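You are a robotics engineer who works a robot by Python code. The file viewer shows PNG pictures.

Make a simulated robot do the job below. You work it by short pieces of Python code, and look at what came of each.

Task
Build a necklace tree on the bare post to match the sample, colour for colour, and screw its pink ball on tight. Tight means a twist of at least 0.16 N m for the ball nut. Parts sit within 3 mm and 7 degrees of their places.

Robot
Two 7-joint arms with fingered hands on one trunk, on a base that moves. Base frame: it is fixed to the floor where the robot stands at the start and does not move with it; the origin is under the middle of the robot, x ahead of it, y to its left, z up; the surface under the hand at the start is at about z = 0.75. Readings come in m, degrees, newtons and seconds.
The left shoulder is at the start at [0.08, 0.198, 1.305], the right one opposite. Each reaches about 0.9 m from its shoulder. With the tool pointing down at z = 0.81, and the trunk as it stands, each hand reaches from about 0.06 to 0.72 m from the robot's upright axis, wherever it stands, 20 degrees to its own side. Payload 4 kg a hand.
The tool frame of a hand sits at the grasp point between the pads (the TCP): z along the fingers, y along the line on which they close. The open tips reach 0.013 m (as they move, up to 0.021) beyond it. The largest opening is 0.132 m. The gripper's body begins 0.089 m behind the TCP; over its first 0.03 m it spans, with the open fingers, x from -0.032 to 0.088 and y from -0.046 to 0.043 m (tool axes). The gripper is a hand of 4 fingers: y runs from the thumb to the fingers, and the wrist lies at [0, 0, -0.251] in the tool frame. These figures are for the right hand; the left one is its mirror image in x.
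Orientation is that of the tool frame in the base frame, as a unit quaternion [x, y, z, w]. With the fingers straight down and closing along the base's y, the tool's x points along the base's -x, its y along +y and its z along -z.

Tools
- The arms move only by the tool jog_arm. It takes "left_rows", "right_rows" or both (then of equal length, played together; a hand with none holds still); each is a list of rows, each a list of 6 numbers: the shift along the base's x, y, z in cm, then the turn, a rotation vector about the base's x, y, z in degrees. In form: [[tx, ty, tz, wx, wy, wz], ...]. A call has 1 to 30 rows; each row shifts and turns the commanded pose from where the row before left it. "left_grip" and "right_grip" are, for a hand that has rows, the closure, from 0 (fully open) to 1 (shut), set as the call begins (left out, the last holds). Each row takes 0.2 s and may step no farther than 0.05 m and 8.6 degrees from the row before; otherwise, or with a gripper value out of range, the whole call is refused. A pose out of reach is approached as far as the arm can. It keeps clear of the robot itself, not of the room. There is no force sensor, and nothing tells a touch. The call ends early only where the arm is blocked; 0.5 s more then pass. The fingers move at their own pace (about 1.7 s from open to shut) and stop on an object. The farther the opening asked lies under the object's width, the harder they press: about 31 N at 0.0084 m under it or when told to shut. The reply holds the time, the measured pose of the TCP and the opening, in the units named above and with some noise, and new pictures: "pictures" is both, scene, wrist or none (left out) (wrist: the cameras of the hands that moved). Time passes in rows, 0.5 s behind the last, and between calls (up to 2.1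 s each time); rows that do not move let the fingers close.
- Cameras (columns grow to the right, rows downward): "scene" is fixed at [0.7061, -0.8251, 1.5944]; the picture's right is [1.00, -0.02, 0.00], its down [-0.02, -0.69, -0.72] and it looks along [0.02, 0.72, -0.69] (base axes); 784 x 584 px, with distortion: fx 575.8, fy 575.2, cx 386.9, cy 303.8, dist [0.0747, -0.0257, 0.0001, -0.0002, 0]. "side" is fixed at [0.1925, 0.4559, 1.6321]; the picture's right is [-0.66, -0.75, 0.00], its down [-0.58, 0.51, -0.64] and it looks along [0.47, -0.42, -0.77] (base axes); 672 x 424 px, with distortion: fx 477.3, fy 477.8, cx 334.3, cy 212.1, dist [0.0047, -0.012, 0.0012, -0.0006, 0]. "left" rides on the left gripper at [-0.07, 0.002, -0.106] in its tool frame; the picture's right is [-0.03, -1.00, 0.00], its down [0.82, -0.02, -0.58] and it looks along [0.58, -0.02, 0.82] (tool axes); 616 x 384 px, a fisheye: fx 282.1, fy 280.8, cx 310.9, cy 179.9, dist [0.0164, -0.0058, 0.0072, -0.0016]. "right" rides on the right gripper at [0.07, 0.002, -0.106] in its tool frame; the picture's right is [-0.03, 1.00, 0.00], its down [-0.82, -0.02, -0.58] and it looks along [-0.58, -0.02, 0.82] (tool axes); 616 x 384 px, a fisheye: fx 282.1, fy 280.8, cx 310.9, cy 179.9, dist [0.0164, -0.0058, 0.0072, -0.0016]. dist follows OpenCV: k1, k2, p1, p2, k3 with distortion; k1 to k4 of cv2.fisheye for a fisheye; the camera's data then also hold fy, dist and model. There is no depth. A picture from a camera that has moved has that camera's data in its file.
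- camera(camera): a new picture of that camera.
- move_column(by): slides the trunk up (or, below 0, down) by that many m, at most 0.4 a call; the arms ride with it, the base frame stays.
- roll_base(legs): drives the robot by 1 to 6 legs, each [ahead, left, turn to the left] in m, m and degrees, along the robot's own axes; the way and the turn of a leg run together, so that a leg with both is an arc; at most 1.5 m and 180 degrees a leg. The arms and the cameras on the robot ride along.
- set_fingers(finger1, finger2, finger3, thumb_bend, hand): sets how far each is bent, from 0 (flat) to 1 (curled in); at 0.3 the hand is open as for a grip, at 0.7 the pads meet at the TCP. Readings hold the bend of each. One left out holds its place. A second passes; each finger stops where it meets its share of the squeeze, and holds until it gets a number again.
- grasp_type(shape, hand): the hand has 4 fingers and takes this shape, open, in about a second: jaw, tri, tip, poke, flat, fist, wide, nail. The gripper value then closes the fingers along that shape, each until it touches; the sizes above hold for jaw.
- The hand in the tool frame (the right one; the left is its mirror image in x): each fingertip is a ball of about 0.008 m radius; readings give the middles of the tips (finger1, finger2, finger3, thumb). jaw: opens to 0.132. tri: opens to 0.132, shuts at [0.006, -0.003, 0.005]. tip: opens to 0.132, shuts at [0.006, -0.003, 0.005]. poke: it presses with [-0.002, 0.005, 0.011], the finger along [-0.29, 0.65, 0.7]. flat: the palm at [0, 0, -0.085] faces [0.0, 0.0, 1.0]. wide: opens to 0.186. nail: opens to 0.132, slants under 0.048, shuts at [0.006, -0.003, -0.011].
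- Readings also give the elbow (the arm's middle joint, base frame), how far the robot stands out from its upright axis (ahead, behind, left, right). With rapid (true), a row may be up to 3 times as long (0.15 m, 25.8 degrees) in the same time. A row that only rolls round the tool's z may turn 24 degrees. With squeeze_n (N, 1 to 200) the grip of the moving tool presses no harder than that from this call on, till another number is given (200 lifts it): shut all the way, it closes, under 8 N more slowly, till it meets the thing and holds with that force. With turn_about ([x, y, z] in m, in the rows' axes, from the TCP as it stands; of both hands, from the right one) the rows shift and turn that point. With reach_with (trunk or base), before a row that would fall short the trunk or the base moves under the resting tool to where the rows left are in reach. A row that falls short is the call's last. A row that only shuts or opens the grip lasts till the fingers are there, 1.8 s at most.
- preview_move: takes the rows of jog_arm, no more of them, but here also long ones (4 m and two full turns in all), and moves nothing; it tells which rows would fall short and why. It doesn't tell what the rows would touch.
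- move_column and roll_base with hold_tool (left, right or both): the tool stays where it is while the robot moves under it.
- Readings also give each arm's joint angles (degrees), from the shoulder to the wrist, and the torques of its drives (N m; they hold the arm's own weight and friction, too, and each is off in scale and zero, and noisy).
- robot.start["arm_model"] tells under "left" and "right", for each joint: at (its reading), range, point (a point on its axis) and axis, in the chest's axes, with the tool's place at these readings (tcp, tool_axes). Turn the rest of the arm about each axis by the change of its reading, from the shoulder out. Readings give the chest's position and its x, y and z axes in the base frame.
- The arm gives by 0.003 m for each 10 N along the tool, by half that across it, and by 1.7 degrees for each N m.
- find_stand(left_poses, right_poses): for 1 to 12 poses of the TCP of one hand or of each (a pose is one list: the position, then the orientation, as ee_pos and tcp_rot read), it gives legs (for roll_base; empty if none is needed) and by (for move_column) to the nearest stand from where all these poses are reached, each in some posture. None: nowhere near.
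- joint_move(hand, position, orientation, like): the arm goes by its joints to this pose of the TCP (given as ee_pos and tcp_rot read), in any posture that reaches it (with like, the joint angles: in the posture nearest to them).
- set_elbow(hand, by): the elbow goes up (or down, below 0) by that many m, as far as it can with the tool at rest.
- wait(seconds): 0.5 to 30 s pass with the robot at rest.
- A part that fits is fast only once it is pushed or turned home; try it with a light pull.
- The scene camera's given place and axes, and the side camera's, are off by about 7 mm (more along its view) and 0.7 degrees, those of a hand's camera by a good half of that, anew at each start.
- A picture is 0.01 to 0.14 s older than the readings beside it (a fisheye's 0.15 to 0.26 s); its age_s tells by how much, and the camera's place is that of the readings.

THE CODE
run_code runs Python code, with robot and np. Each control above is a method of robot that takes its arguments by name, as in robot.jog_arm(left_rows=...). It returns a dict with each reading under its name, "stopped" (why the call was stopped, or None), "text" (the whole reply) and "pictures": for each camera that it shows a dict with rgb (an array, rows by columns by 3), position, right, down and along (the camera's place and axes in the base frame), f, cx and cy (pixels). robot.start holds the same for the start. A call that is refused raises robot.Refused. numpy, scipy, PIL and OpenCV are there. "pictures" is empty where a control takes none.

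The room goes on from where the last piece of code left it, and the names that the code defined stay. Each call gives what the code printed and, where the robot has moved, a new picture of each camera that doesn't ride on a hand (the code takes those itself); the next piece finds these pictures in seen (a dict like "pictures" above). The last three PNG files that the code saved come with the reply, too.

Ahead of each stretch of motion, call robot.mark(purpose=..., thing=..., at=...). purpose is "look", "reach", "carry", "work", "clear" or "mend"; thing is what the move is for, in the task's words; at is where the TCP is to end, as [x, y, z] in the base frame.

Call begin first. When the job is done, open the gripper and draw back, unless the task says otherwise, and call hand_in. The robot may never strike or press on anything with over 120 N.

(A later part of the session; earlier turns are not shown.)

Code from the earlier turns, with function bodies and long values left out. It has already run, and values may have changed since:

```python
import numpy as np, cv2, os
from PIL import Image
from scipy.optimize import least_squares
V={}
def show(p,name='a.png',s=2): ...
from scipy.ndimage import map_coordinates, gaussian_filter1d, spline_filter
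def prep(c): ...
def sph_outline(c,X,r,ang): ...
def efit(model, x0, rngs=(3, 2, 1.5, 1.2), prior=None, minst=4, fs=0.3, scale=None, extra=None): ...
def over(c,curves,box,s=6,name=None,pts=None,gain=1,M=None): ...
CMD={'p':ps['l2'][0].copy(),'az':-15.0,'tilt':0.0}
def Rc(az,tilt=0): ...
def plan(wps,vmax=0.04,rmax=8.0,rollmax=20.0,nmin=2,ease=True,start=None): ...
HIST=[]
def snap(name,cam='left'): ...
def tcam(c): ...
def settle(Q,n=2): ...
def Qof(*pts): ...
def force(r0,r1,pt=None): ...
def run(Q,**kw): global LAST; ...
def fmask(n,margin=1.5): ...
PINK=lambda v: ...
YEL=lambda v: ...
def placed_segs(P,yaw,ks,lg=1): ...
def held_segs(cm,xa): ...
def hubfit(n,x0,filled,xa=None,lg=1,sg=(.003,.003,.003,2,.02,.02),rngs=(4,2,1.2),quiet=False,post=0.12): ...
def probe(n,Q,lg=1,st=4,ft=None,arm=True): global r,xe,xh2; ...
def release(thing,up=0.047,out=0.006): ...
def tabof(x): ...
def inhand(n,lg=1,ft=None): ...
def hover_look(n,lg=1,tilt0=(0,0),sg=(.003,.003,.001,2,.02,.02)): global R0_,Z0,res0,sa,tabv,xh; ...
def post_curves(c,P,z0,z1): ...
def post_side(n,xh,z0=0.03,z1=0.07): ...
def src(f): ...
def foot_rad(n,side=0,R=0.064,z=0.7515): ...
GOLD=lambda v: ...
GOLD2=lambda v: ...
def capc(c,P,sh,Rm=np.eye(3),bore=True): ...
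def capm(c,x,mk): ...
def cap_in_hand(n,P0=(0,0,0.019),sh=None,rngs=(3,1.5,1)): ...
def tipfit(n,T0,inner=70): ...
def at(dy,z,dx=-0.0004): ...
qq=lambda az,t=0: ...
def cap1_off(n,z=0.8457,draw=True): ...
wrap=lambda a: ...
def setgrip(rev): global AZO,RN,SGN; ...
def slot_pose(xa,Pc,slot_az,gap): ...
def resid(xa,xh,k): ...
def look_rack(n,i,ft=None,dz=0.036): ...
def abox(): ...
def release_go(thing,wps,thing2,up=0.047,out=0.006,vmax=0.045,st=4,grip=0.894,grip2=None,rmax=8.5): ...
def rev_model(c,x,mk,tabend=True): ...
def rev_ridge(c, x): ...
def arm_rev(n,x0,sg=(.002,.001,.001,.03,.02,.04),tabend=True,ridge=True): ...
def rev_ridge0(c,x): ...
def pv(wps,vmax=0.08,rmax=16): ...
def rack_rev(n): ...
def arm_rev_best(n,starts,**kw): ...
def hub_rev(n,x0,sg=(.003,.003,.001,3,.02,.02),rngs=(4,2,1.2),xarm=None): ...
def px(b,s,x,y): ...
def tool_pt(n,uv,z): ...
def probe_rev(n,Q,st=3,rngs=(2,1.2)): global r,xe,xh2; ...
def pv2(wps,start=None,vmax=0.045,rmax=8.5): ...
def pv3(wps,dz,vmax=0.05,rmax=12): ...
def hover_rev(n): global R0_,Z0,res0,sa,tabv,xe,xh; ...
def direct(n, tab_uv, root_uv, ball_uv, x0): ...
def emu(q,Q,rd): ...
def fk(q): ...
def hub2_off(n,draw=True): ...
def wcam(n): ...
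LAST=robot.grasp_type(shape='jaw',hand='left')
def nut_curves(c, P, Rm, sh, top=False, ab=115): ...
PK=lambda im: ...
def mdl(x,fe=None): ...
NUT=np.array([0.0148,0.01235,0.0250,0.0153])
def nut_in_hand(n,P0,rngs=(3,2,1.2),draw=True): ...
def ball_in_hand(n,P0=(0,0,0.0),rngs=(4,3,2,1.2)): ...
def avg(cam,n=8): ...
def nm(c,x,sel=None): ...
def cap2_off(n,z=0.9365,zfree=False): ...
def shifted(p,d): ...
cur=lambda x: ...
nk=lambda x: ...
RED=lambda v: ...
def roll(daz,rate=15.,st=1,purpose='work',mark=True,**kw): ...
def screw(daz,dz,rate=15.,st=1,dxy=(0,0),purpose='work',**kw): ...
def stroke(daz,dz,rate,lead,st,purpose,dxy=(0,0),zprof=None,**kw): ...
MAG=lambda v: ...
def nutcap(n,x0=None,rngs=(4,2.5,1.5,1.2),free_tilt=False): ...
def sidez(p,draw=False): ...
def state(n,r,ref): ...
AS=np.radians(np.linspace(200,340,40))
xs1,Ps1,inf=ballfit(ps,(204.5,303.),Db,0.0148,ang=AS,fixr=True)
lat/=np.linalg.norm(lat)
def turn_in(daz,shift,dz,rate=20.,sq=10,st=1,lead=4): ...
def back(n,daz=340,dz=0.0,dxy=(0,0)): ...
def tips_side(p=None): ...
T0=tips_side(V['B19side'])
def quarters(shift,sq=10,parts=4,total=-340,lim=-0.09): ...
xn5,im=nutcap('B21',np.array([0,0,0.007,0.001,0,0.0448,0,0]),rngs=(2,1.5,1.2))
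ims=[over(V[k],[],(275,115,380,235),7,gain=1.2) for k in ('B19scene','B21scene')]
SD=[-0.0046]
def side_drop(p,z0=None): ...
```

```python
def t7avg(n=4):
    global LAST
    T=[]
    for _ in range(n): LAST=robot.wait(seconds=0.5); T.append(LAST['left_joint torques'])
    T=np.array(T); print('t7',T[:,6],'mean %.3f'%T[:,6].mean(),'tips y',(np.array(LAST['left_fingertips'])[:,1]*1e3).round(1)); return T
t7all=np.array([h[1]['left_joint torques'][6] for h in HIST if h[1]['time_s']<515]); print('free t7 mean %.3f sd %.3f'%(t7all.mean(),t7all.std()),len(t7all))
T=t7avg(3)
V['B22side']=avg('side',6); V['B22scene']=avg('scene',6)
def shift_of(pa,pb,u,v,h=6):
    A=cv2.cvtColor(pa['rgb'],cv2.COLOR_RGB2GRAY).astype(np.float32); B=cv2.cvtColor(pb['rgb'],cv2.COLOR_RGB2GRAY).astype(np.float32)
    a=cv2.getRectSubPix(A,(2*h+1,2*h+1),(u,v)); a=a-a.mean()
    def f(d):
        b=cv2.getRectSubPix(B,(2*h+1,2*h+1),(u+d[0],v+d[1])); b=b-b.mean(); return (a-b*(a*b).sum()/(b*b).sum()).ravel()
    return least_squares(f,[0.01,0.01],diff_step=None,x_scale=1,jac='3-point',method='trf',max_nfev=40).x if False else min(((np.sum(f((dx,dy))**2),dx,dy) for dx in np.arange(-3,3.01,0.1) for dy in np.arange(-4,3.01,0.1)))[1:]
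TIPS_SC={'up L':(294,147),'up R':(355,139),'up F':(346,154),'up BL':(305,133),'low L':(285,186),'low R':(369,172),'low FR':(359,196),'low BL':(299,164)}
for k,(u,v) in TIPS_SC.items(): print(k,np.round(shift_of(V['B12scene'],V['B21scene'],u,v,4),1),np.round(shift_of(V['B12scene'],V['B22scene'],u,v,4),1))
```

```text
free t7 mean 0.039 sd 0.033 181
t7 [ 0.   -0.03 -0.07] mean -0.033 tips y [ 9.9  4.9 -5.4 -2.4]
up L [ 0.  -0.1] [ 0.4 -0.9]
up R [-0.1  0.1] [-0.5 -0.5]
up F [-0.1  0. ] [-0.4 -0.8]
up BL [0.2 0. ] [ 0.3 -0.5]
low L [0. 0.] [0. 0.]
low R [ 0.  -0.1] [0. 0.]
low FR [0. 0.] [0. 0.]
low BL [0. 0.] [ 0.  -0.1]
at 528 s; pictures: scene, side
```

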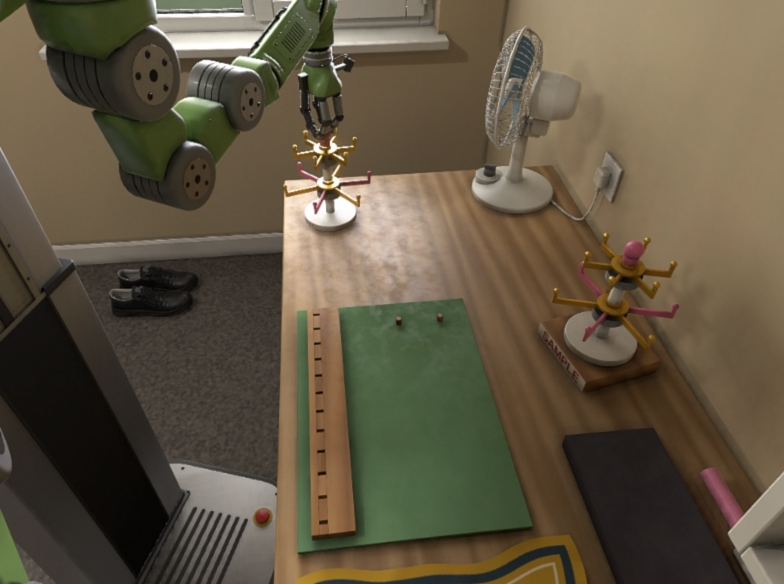

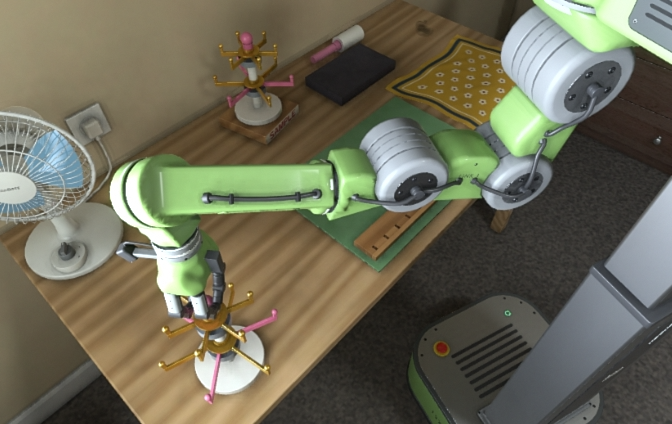

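```python
r,a=back('B23',dz=-0.0005)
xn6,im=nutcap('B23',np.array([0,0,0.0065,0.001,0,0.0442,0,0]),rngs=(2,1.5,1.2)); Image.fromarray(im).save('a.png'); Image.fromarray(a).save('b.png')
for k,(u,v) in TIPS_SC.items(): print(k,np.round(shift_of(V['B12scene'],V['B23scene'],u,v,4),1))
```

```text
t 533.2  cmd [0.5991 0.3674 0.9779] az 380.0 err [-1.   2.9  0.4] [ 0.27 -0.19  0.28] w 0.0235 q [80, 14, 60, 43, 112, 158, 157]
torques [-0.67, 15.88, 11.88, 6.34, 0.19, 0.1, -0.05]
side: dz -5.43 lat 0.07 mad 0.19 38
B23 ball [-0.27  0.76  5.41] cap [ 0.94  0.62 42.95] tilt [ 0.1 -0.2] gap 0.96 mad 0.17 108
up L [ 0.3 -0.4]
up R [-0.3 -0.1]
up F [-0.3 -0.5]
up BL [ 0.3 -0.4]
low L [0. 0.]
low R [ 0.  -0.1]
low FR [0. 0.]
low BL [ 0.  -0.1]
at 533 s; pictures: scene, side, a.png, b.png
```

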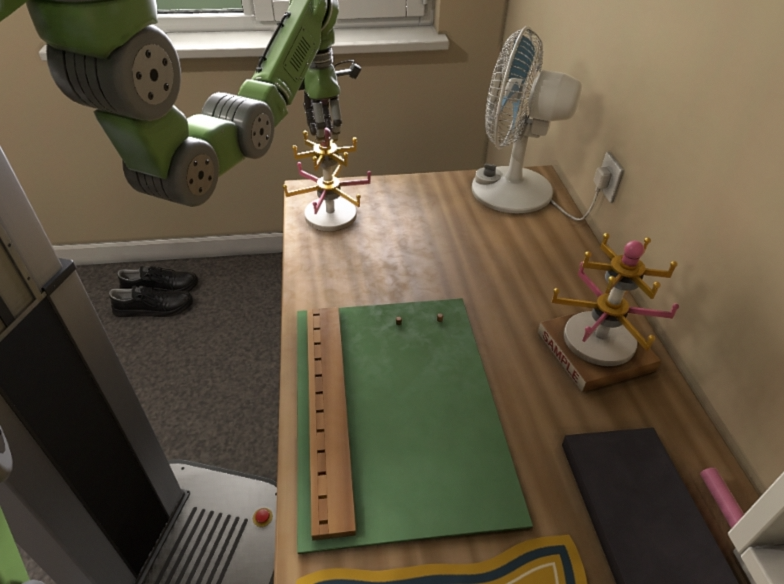

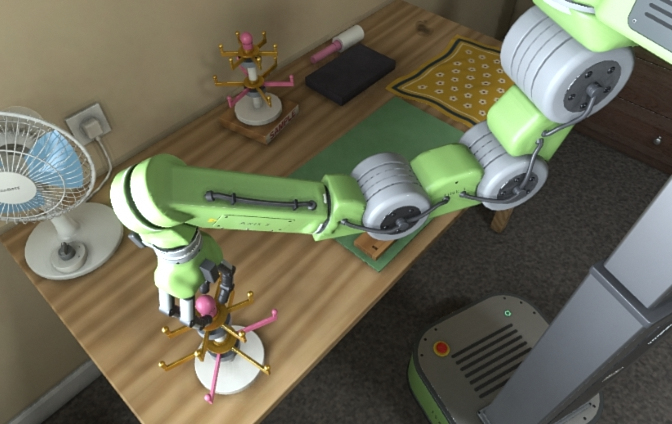

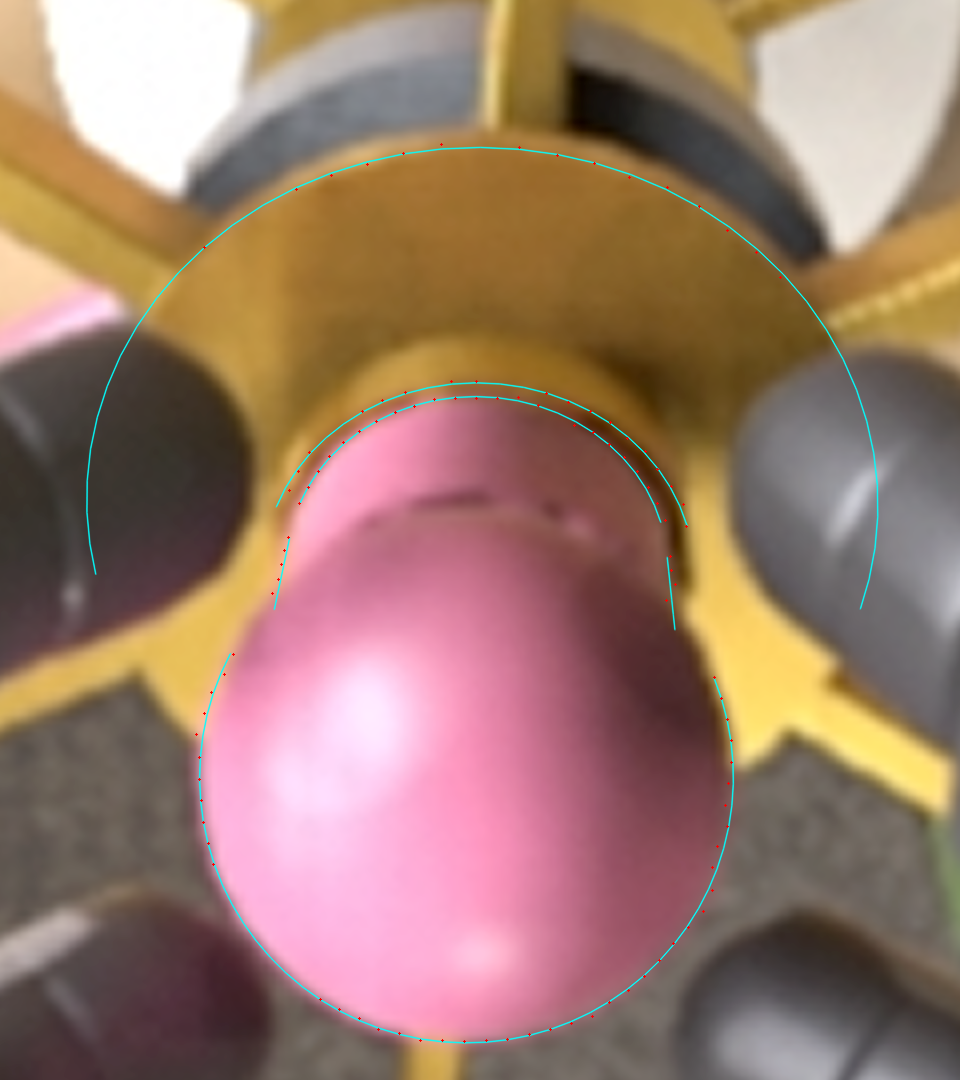

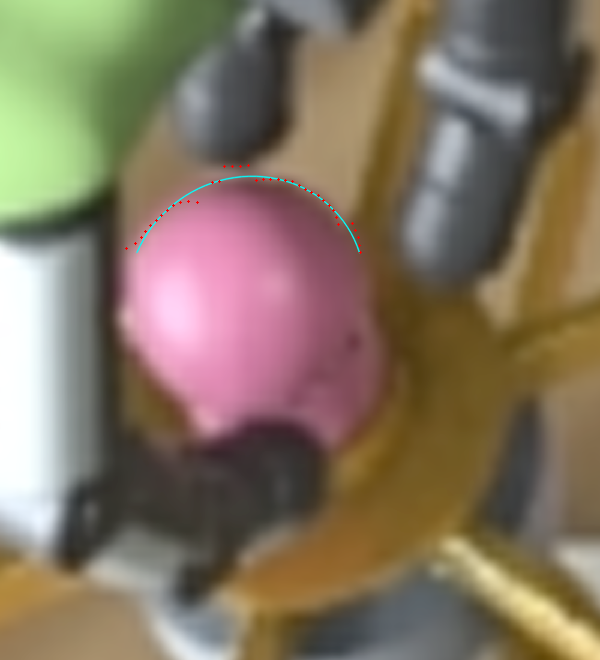

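```python
R3_=r
g=CMD['p']+Rc(380)@[-0.0001,0.0006,-0.0008]
robot.mark(purpose='work',thing='pink ball nut',at=g.round(4).tolist())
r=run(Qof(g,g,g,g,g),left_grip=1.0,squeeze_n=30)
def rep(r):
    print('   t7 %.2f'%r['left_joint torques'][6],'F',force(R3_,r).round(1),'tips y',(np.array(r['left_fingertips'])[:,1]*1e3).round(1),'z',(np.array(r['left_fingertips'])[:,2]*1e3).round(1),'tree',(tips_side()-T0).round(1))
rep(r)
def step(d):
    n=max(2,int(np.ceil(abs(d)/7.))); Q=np.array([[*CMD['p'],CMD['az']+d*t,0.] for t in np.linspace(0,1,n+1)]); r=run(Q); rep(r); return r
for k in range(3):
    r=step(-14)
    if r['left_joint torques'][6]<-0.19: break
snap('B24'); show(V['B24'],'b.png',2)
```

```text
t 534.6  cmd [0.599  0.368  0.9787] az 380.0 err [-1.8  3.7  1.4] [ 0.27 -0.19 -0.08] w 0.0057 q [80, 14, 60, 42, 112, 158, 156]
   t7 0.06 F [-0.3  1.8  2.3] tips y [ 5.2  3.5 -5.8 -3.6] z [3.3 2.2 1.8 2.4] tree [-0.  0. -0.  0.]
t 535.5  cmd [0.599  0.368  0.9787] az 366.0 err [-2.5  2.8  1.9] [ 0.7  -0.31  0.19] w 0.0 q [80, 13, 62, 41, 114, 155, 145]
   t7 0.05 F [-0.6  0.3  6. ] tips y [ 6.1  2.9 -5.9 -2.8] z [5.9 3.6 5.6 3.3] tree [ 0. -0. -0. -0.]
t 536.3  cmd [0.599  0.368  0.9787] az 352.0 err [-2.3  2.6  2.4] [ 0.31 -0.48  0.43] w 0.0 q [80, 13, 64, 38, 116, 153, 133]
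   t7 -0.07 F [0.1 2.5 4.3] tips y [ 6.1  1.8 -6.9 -2.8] z [5.9 3.3 5.4 3.3] tree [-0.  0. -0. -0.]
t 537.0  cmd [0.599  0.368  0.9787] az 338.0 err [-1.6  4.1  3.2] [ 0.27 -0.4   0.32] w 0.0 q [80, 13, 66, 35, 118, 151, 121]
   t7 -0.06 F [-0.5  0.2  4.8] tips y [ 6.1  1.8 -6.9 -2.8] z [5.9 3.3 5.4 3.3] tree [-0.  -0.  -0.1 -0. ]
at 537 s; pictures: scene, side, b.png
```

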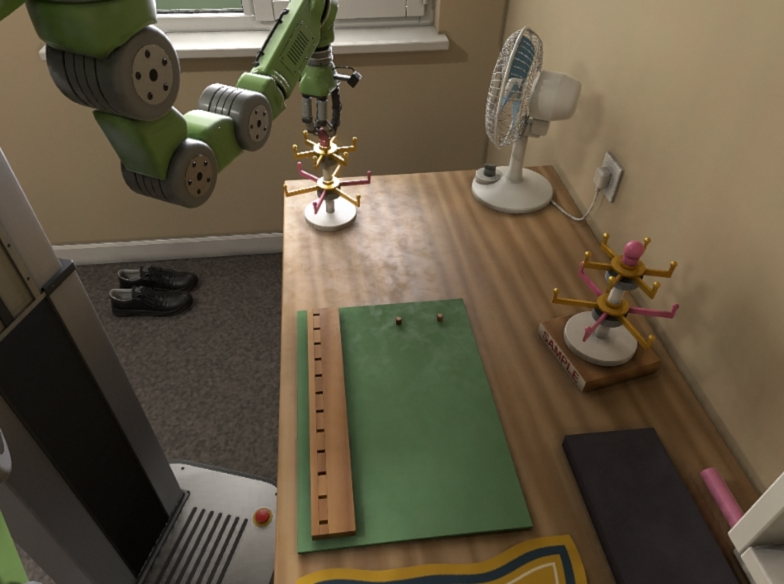

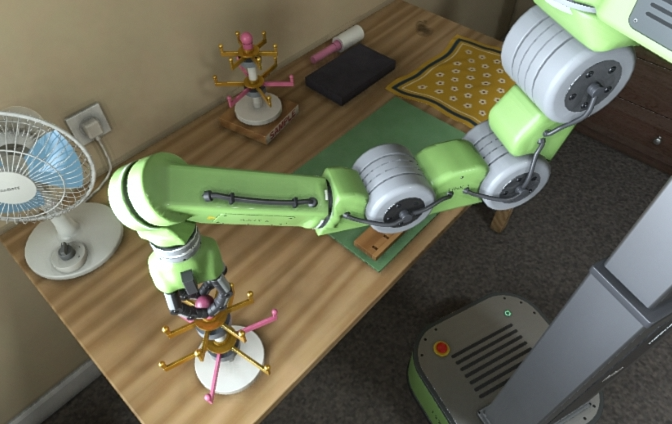

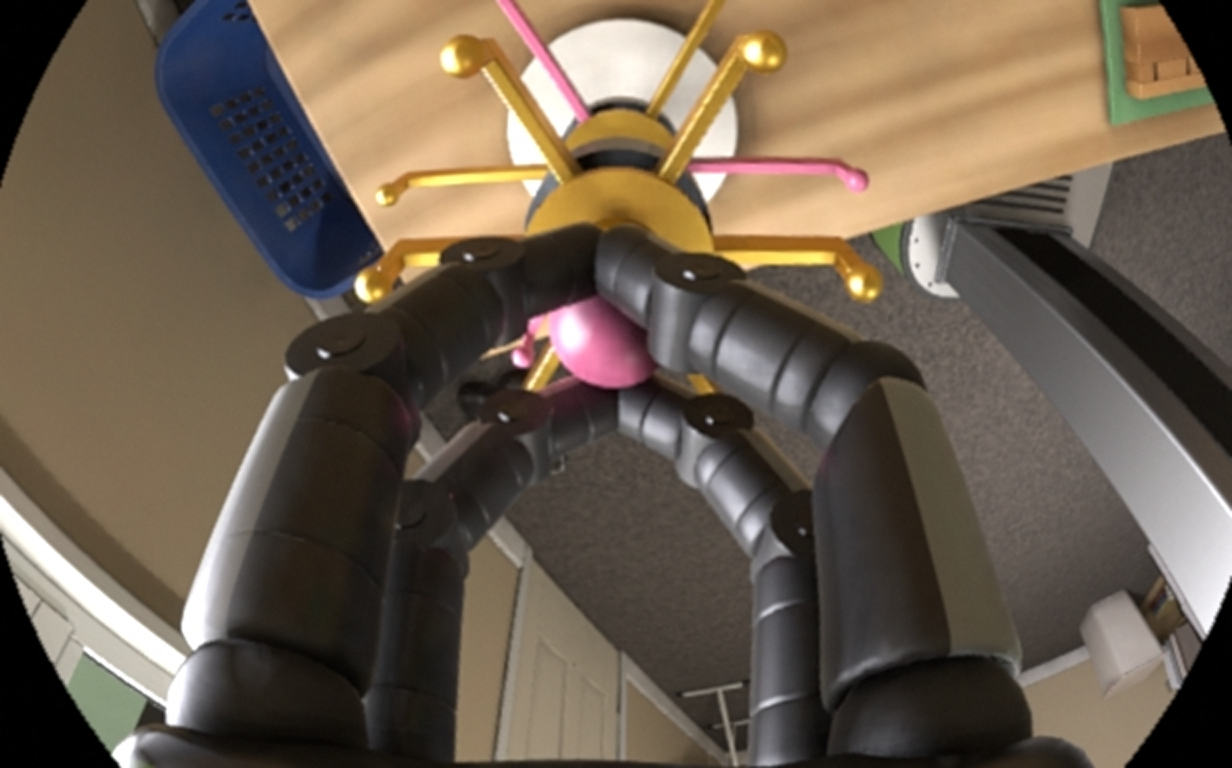

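```python
g0=CMD['p'].copy(); AX=g0.copy()   # the hand's axis was on the post's
g=g0+Rc(CMD['az'])@[-0.018,0,0.0004]
Q=np.vstack([Qof(g0,g0,g0),plan([tuple(g)],vmax=0.008)[1:]]); Q=settle(Q,2)
robot.mark(purpose='mend',thing='pink ball nut',at=g.round(4).tolist())
r=run(Q,left_grip=0.68); R4_=r; print(r['left_joint torques'],r['left_fingertips'])
snap('B25'); show(V['B25'],'b.png',2)
def nut_only(n,P0,box=(235,110,385,240)):
    c=tcam(V[n]); mk=fmask(n,margin=2); F=np.diag([1,-1,-1.])
    m=lambda x:[(c,k,{'mask':mk}) for k in nut_curves(c,x,F,NUT)]
    x,info=efit(m,P0,rngs=(4,2.5,1.5,1.2),prior=(np.array(P0),np.array([.003,.003,.003])),scale=[1e-3]*3,minst=2)
    print(n,'ball',(x*1e3).round(2),'mad %.2f'%info['mad'],info['n'])
    return x,over(c,[k for _,k,_ in m(x)],box,8,M=info['M'],gain=1.2)
xq,im=nut_only('B25',[0.018,0,0.0055]); Image.fromarray(im).save('a.png')
V['B25side']=avg('side',6); side_drop(V['B25side'],-0.0055)
```

```text
t 539.7  cmd [0.6157 0.3613 0.9783] az 338.0 err [-0.4  3.3 -0.7] [ 0.07 -0.25  0.21] w 0.0423 q [78, 13, 65, 36, 118, 151, 122]
[-0.6, 15.7, 11.58, 6.77, 0.19, 0.12, 0.02] [[-0.0178, 0.0296, 0.0049], [0.0173, 0.0282, 0.0056], [0.0181, -0.0291, 0.0043], [-0.0193, -0.0294, 0.0045]]
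B25 ball [15.55  0.58  3.75] mad 0.24 83
side: dz -5.49 lat 0.09 mad 0.11 39
at 540 s; pictures: scene, side, b.png, a.png
```

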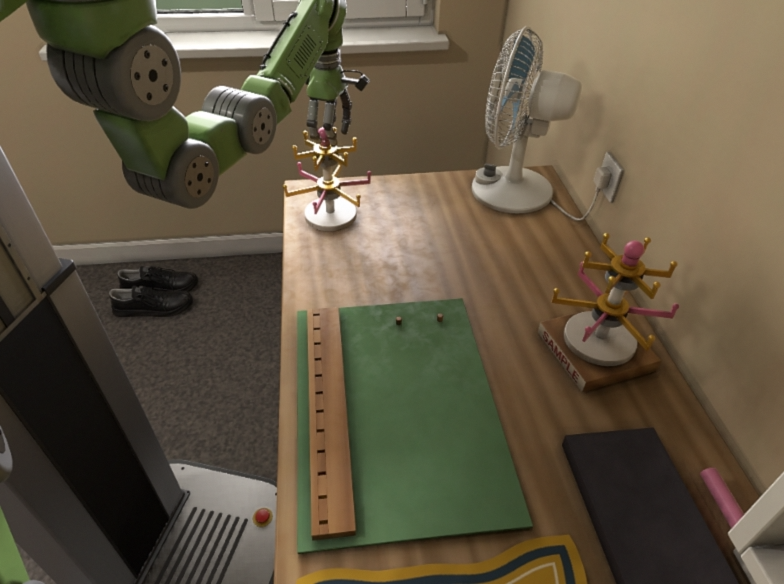

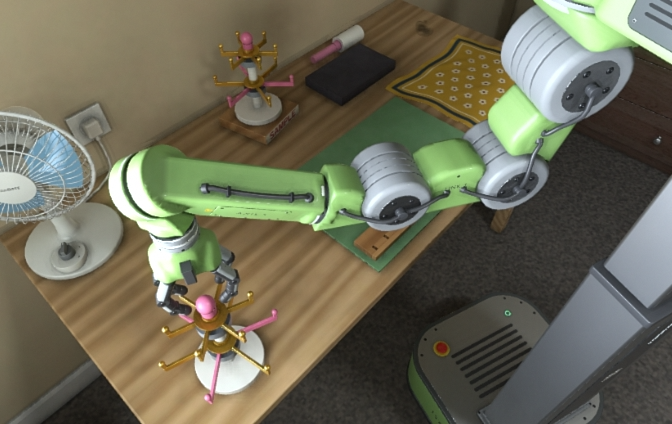

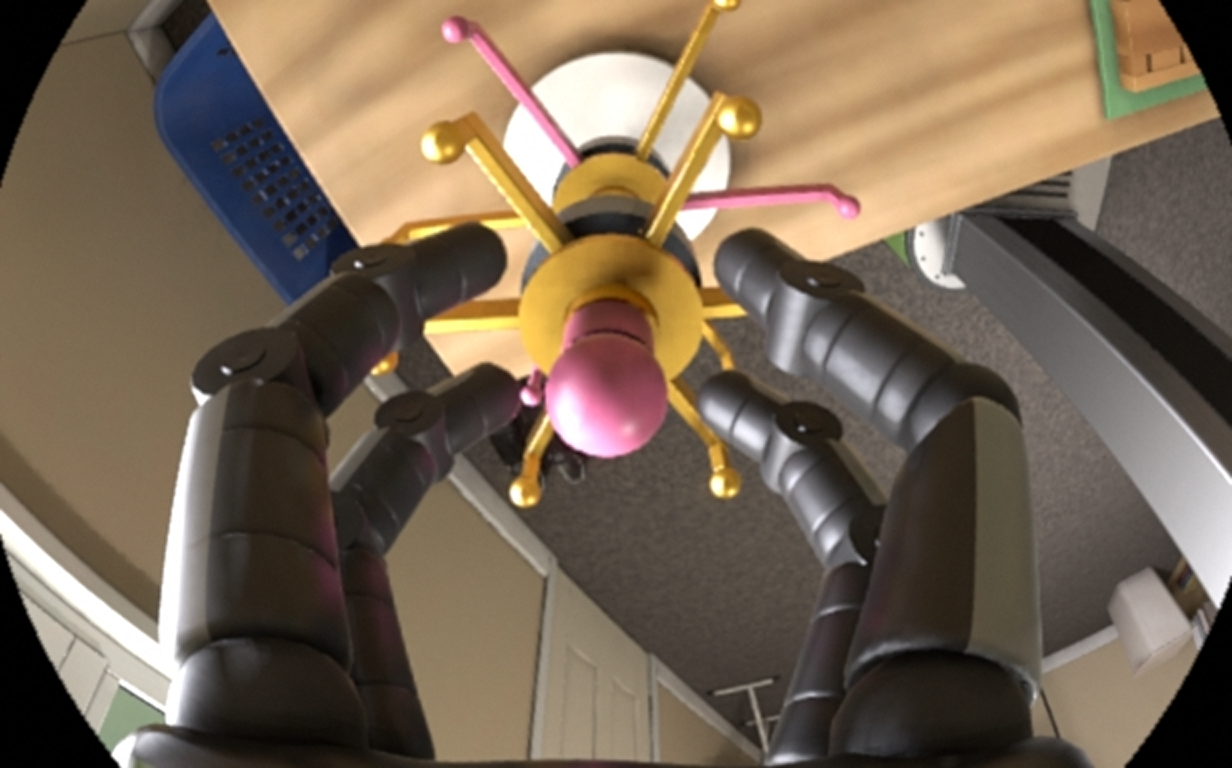

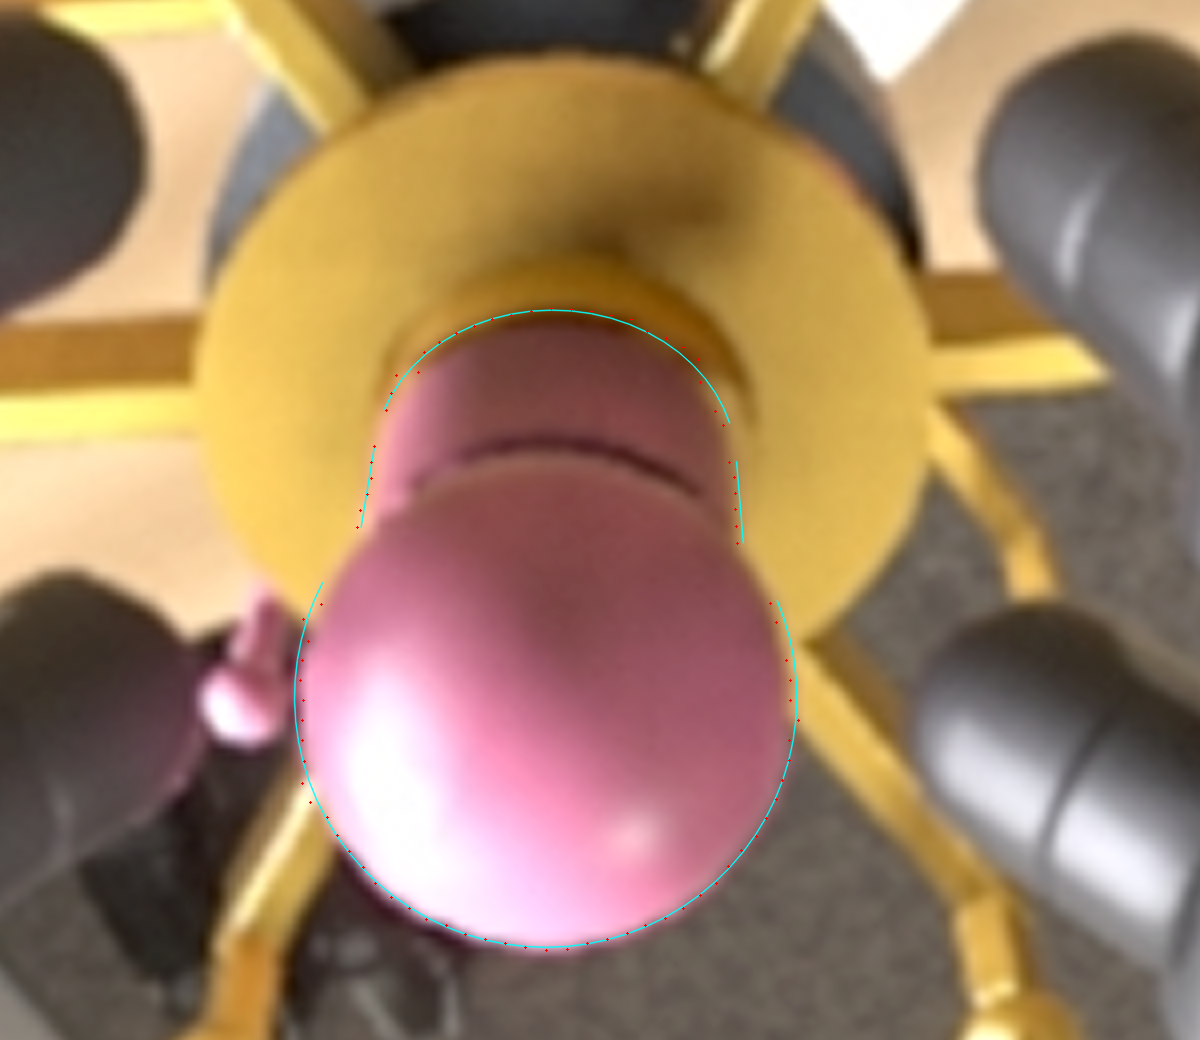

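```python
g=CMD['p']+Rc(338)@[-0.0014,0.0008,-0.0003]
robot.mark(purpose='work',thing='pink ball nut',at=g.round(4).tolist())
r=run(Qof(g,g,g,g,g),left_grip=1.0,squeeze_n=24)
OFFB=np.array([0.0178,0,0]); AX=CMD['p']+Rc(CMD['az'])@OFFB
def twist(r,ref,t0=0.03):
    F=force(ref,r); arm=Rc(CMD['az'])@OFFB
    # torque that the nut puts on the hand about the world's +z, about the nut's axis
    return -(r['left_joint torques'][6]-t0)-np.cross(arm,F)[2],F
def rep(r):
    tw,F=twist(r,R4_)
    print('   t7 %.2f twist %.2f'%(r['left_joint torques'][6],tw),'F tool',(F@Rc(CMD['az'])).round(1),'tips y',(np.array(r['left_fingertips'])[:,1]*1e3).round(1),'tree',(tips_side()-T0).round(1)); return tw
def step(d,dz=0.0):
    global AX
    n=max(2,int(np.ceil(abs(d)/6.))); Q=np.array([[*(AX+[0,0,dz*t]-Rc(CMD['az']+d*t)@OFFB),CMD['az']+d*t,0.] for t in np.linspace(0,1,n+1)]); AX=AX+[0,0,dz]
    robot.mark(purpose='work',thing='pink ball nut',at=Q[-1,:3].round(4).tolist())
    r=run(Q); return r,rep(r)
rep(r); snap('B26'); show(V['B26'],'a.png',2)
for k in range(2):
    r,tw=step(-8)
    if tw>0.24: break
snap('B27'); show(V['B27'],'b.png',2)
```

```text
t 541.2  cmd [0.6173 0.3615 0.9786] az 338.0 err [-0.5  2.6 -1.5] [ 0.07 -0.25  0.21] w 0.0126 q [78, 14, 65, 36, 118, 151, 123]
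   t7 0.01 twist 0.01 F tool [ 0.1 -0.5  0.3] tips y [ 12.1  21.1 -22.9 -10.8] tree [-0.   0.  -0.1 -0. ]
t 542.1  cmd [0.6162 0.3593 0.9786] az 330.0 err [-3.   3.4  0.4] [ 0.08 -0.14  0.2 ] w 0.0061 q [78, 12, 67, 34, 120, 149, 116]
   t7 -0.04 twist 0.08 F tool [-0.4  0.5 -1.4] tips y [  6.2  18.5 -19.9  -2.5] tree [ 0. -0. -0. -0.]
t 542.9  cmd [0.6148 0.3572 0.9786] az 322.0 err [-1.1  2.7  3.9] [ 0.29 -0.22  0.55] w 0.0059 q [78, 11, 70, 33, 120, 148, 109]
   t7 -0.06 twist 0.10 F tool [ 0.2  0.4 -5.8] tips y [  6.2  16.2 -19.   -2.5] tree [ 0.  -0.  -0.1  0. ]
at 543 s; pictures: scene, side, a.png, b.png
```

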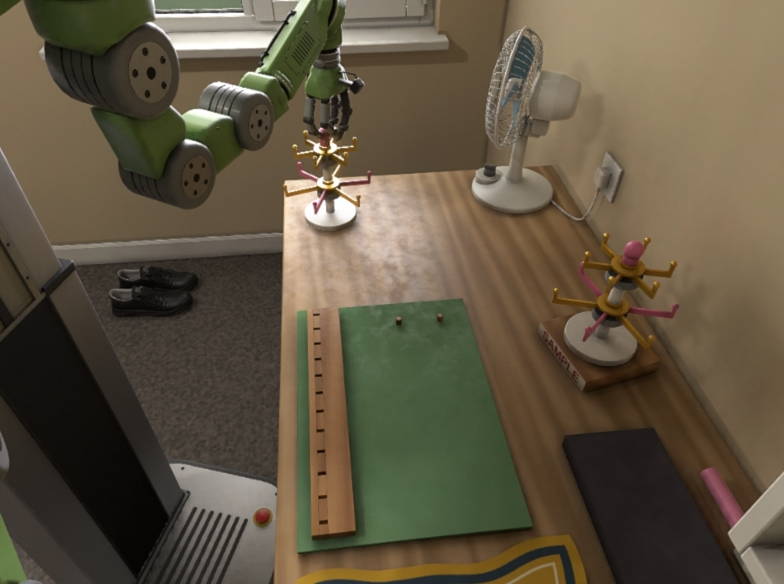

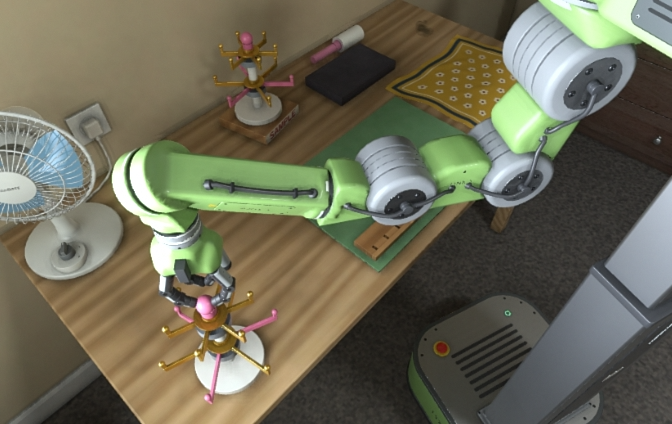

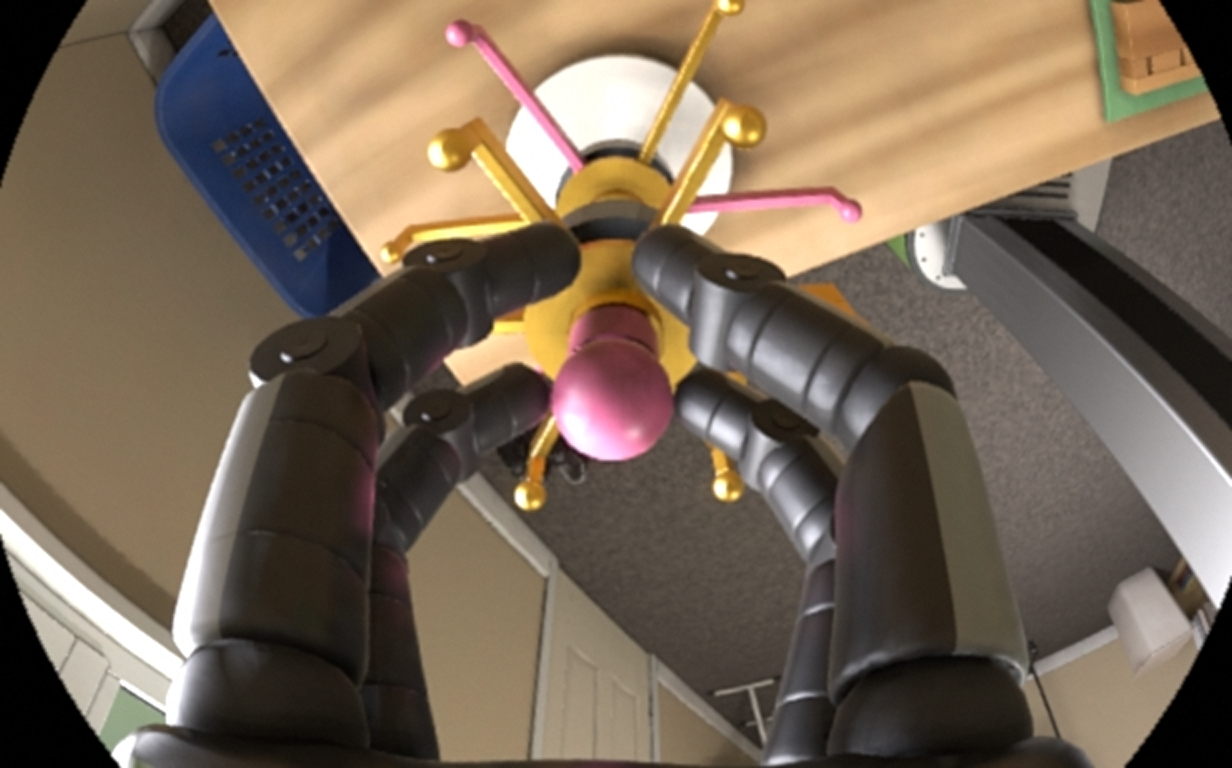

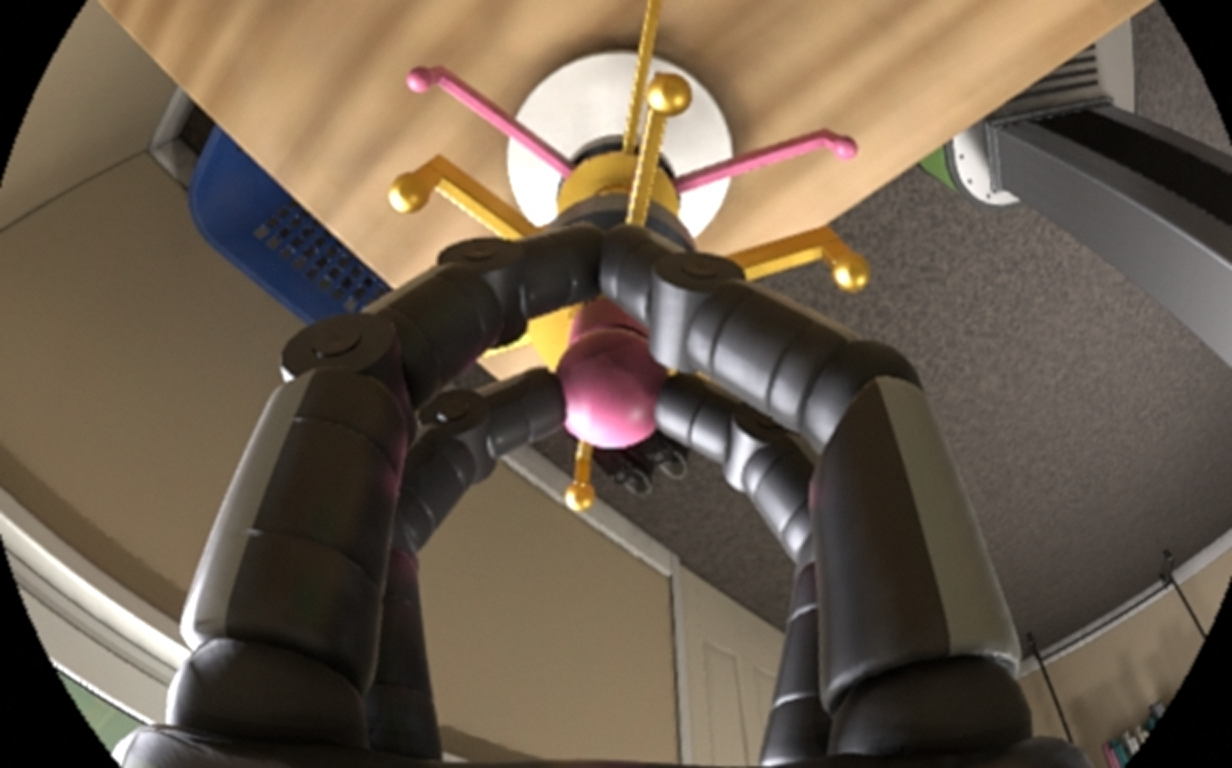

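```python
V['B27side']=avg('side',8); V['B27scene']=avg('scene',8)
def sub_shift(pa,pb,u,v,h=5,d0=(0,0)):
    A=prep(pa); B=prep(pb); yy,xx=np.mgrid[-h:h+1,-h:h+1]; wt=np.exp(-(xx**2+yy**2)/(2*(h*0.6)**2))
    a=np.stack([map_coordinates(k,[v+yy,u+xx],prefilter=False) for k in A])
    def f(d):
        b=np.stack([map_coordinates(k,[v+yy+d[1],u+xx+d[0]],prefilter=False) for k in B]); return ((a-b*d[2]-d[3])*wt).ravel()
    return least_squares(f,[d0[0]+0.01,d0[1]+0.01,1,0],diff_step=1e-2,x_scale=[1,1,1,50]).x[:2]
UT={'a':(164,330),'b':(250,295),'c':(240,333),'d':(200,352),'low1':(274,313),'low2':(208,400),'low3':(162,365),'low4':(267,370),'base':(250,380)}
for k,(u,v) in UT.items():
    print(k,' '.join('%s %s'%(n,np.round(sub_shift(V['B19side'],V[n+'side'],u,v,4),2)) for n in ('B21','B22','B23','B25','B27')))
ims=[over(V[k],[],(150,260,290,410),6,pts=list(UT.values())) for k in ('B19side','B25side')]
Image.fromarray(np.hstack(ims)).save('a.png')
print(LAST['left_fingertips'],LAST['left_bend'])
```

```text
a B21 [ 0.01 -0.1 ] B22 [ 0.38 -0.92] B23 [ 0.19 -0.6 ] B25 [ 0.31 -0.62] B27 [ 0.38 -0.96]
b B21 [0.03 0.11] B22 [-0.43  0.06] B23 [-0.2   0.14] B25 [-0.23  0.2 ] B27 [-0.42  0.1 ]
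c B21 [-0.12  0.09] B22 [-0.78 -0.55] B23 [-0.56 -0.31] B25 [-0.51 -0.36] B27 [-0.77 -0.49]
d B21 [-0.1  -0.01] B22 [-0.17 -0.86] B23 [-0.09 -0.59] B25 [-0.09 -0.6 ] B27 [-0.24 -0.86]
low1 B21 [ 0.   -0.01] B22 [-0.01 -0.03] B23 [-0.   -0.03] B25 [0.03 0.06] B27 [0.02 0.  ]
low2 B21 [-0.01 -0.03] B22 [-0.04 -0.04] B23 [-0.02 -0.04] B25 [-0.06 -0.06] B27 [-0.08 -0.05]
low3 B21 [ 0.02 -0.02] B22 [ 0.05 -0.1 ] B23 [ 0.04 -0.08] B25 [ 0.03 -0.12] B27 [ 0.05 -0.14]
low4 B21 [-0.02  0.  ] B22 [-0.05  0.02] B23 [-0.04  0.01] B25 [-0.05  0.03] B27 [-0.07  0.02]
base B21 [0. 0.] B22 [0.01 0.  ] B23 [0.   0.01] B25 [ 0.05 -0.04] B27 [ 0.05 -0.03]
[[-0.0187, 0.0062, 0.0043], [0.0175, 0.0162, 0.0037], [0.0177, -0.019, 0.0039], [-0.0195, -0.0025, 0.0044]] [0.71, 0.66, 0.65, 0.7]
at 543 s; pictures: a.png
```

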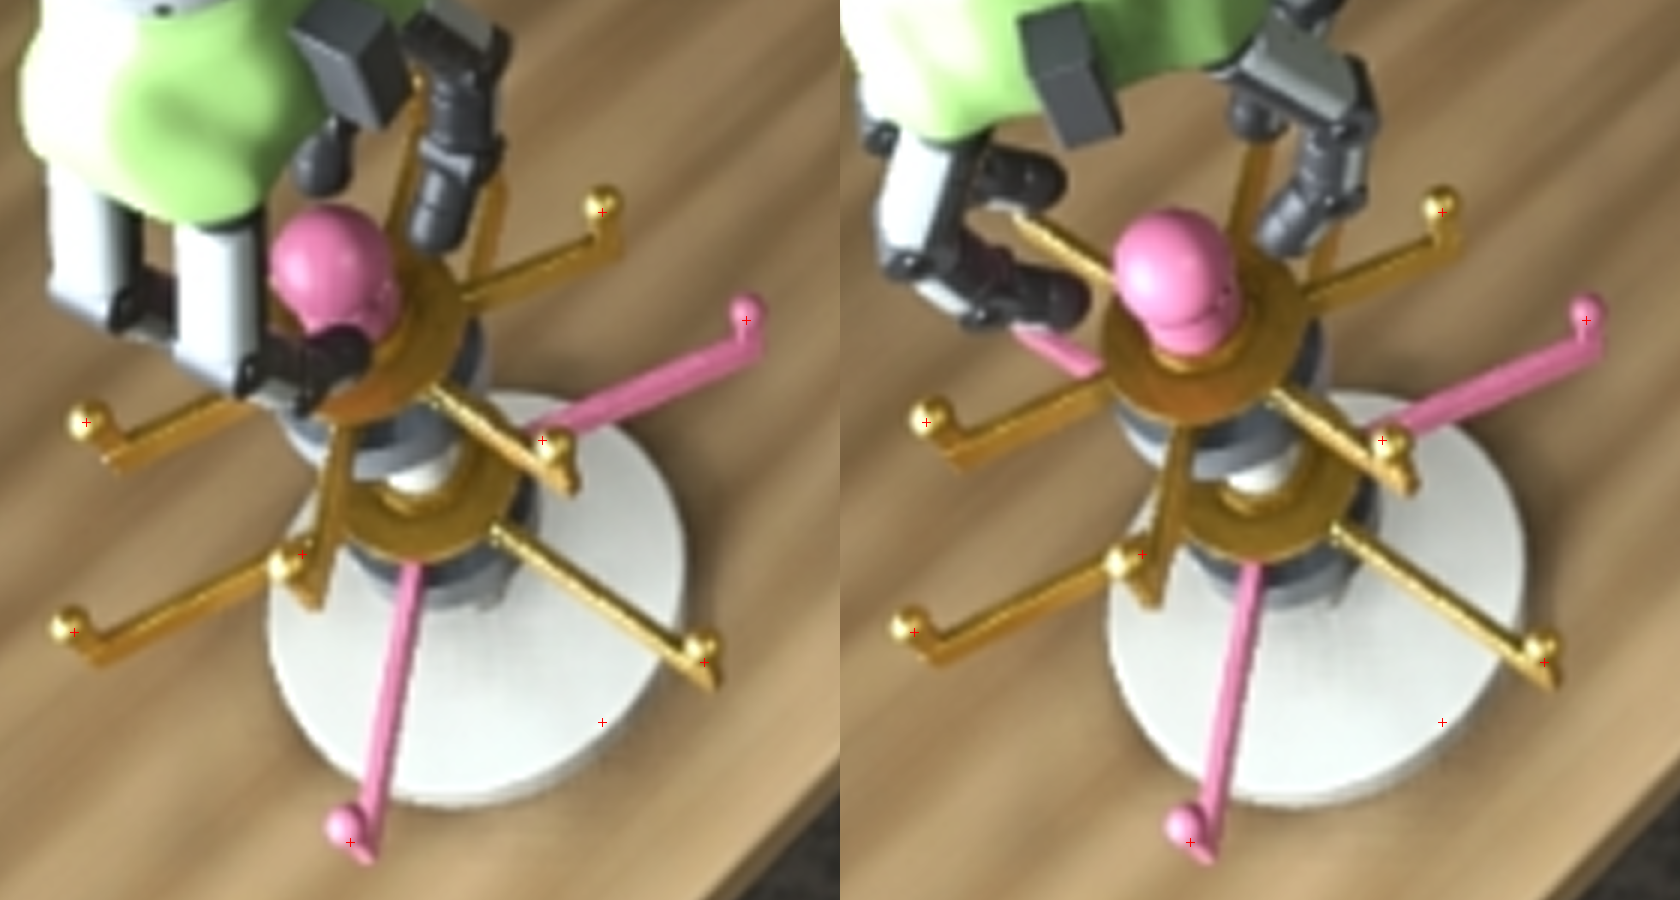

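```python
DIRS={k:sub_shift(V['B19side'],V['B22side'],*UT[k],4) for k in 'abcd'}
def lift(p=None):
    p=p or avg('side',5); s=[sub_shift(V['B19side'],p,*UT[k],4,d0=DIRS[k])@DIRS[k] for k in 'abcd']
    return sum(s)/sum(DIRS[k]@DIRS[k] for k in 'abcd')
print({n:round(lift(V[n+'side']),2) for n in ('B21','B22','B23','B25','B27')})
def step(d,dz=0.0,rate=12.):
    global AX
    n=max(2,int(np.ceil(abs(d)/rate))); Q=np.array([[*(AX+[0,0,dz*t]-Rc(CMD['az']+d*t)@OFFB),CMD['az']+d*t,0.] for t in np.linspace(0,1,n+1)]); AX=AX+[0,0,dz]
    robot.mark(purpose='work',thing='pink ball nut',at=Q[-1,:3].round(4).tolist())
    r=run(Q); tw=rep(r); print('   lift %.2f'%lift(),'tips z',(np.array(r['left_fingertips'])[:,2]*1e3).round(1)); return r,tw
for k in range(2):
    r,tw=step(-45,-0.0015 if k==0 else 0)
    y=np.array(r['left_fingertips'])[:,1]
    if tw>0.24 or y[1]-y[2]<0.028: break
snap('B28'); show(V['B28'],'b.png',2)
```

```text
{'B21': np.float64(0.06), 'B22': np.float64(1.0), 'B23': np.float64(0.65), 'B25': np.float64(0.67), 'B27': np.float64(1.0)}
Traceback (most recent call last):
  File "code230", line 12, in <module>
    r,tw=step(-45,-0.0015 if k==0 else 0)
         ~~~~^^^^^^^^^^^^^^^^^^^^^^^^^^^^
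  File "code230", line 10, in step
    r=run(Q); tw=rep(r); print('   lift %.2f'%lift(),'tips z',(np.array(r['left_fingertips'])[:,2]*1e3).round(1)); return r,tw
  File "code46", line 6, in run
    r=robot.jog_arm(left_rows=rows[i:i+30],**kw); LAST=r; e=Q[min(i+30,len(rows))]
Refused: row 1 steps farther than a row can; nothing moved
at 543 s; pictures: scene, side
```

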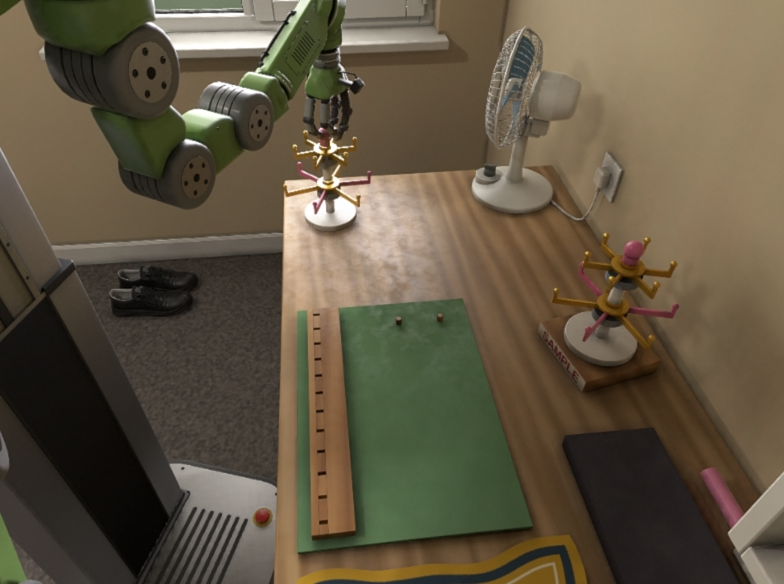

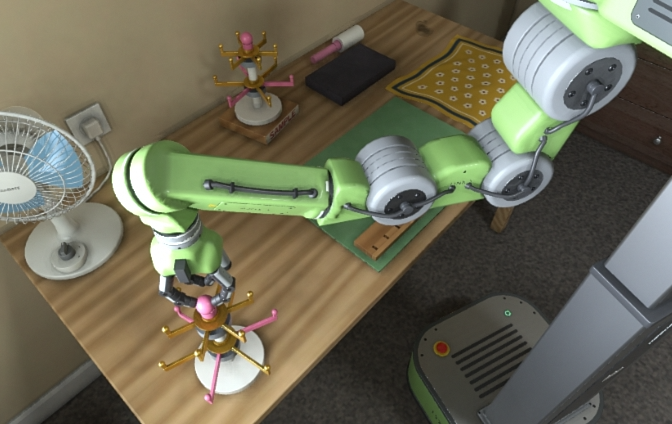

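```python
AX=CMD['p']+Rc(CMD['az'])@OFFB
for k in range(2):
    r,tw=step(-45,-0.0015 if k==0 else 0,rate=8.)
    y=np.array(r['left_fingertips'])[:,1]
    if tw>0.24 or y[1]-y[2]<0.028: break
snap('B28'); show(V['B28'],'b.png',2)
```

```text
t 544.6  cmd [0.603  0.3505 0.9771] az 277.0 err [-0.6  2.9  7. ] [ 0.59 -0.37  0.87] w 0.0058 q [79, 6, 80, 24, 125, 142, 69]
   t7 -0.28 twist 0.27 F tool [ -2.3  -2.  -10.2] tips y [  6.2  14.  -18.8  -2.5] tree [ 0.   0.  -0.1 -0. ]
   lift 1.14 tips z [4.3 3.5 3.5 4.4]
at 545 s; pictures: scene, side, b.png
```

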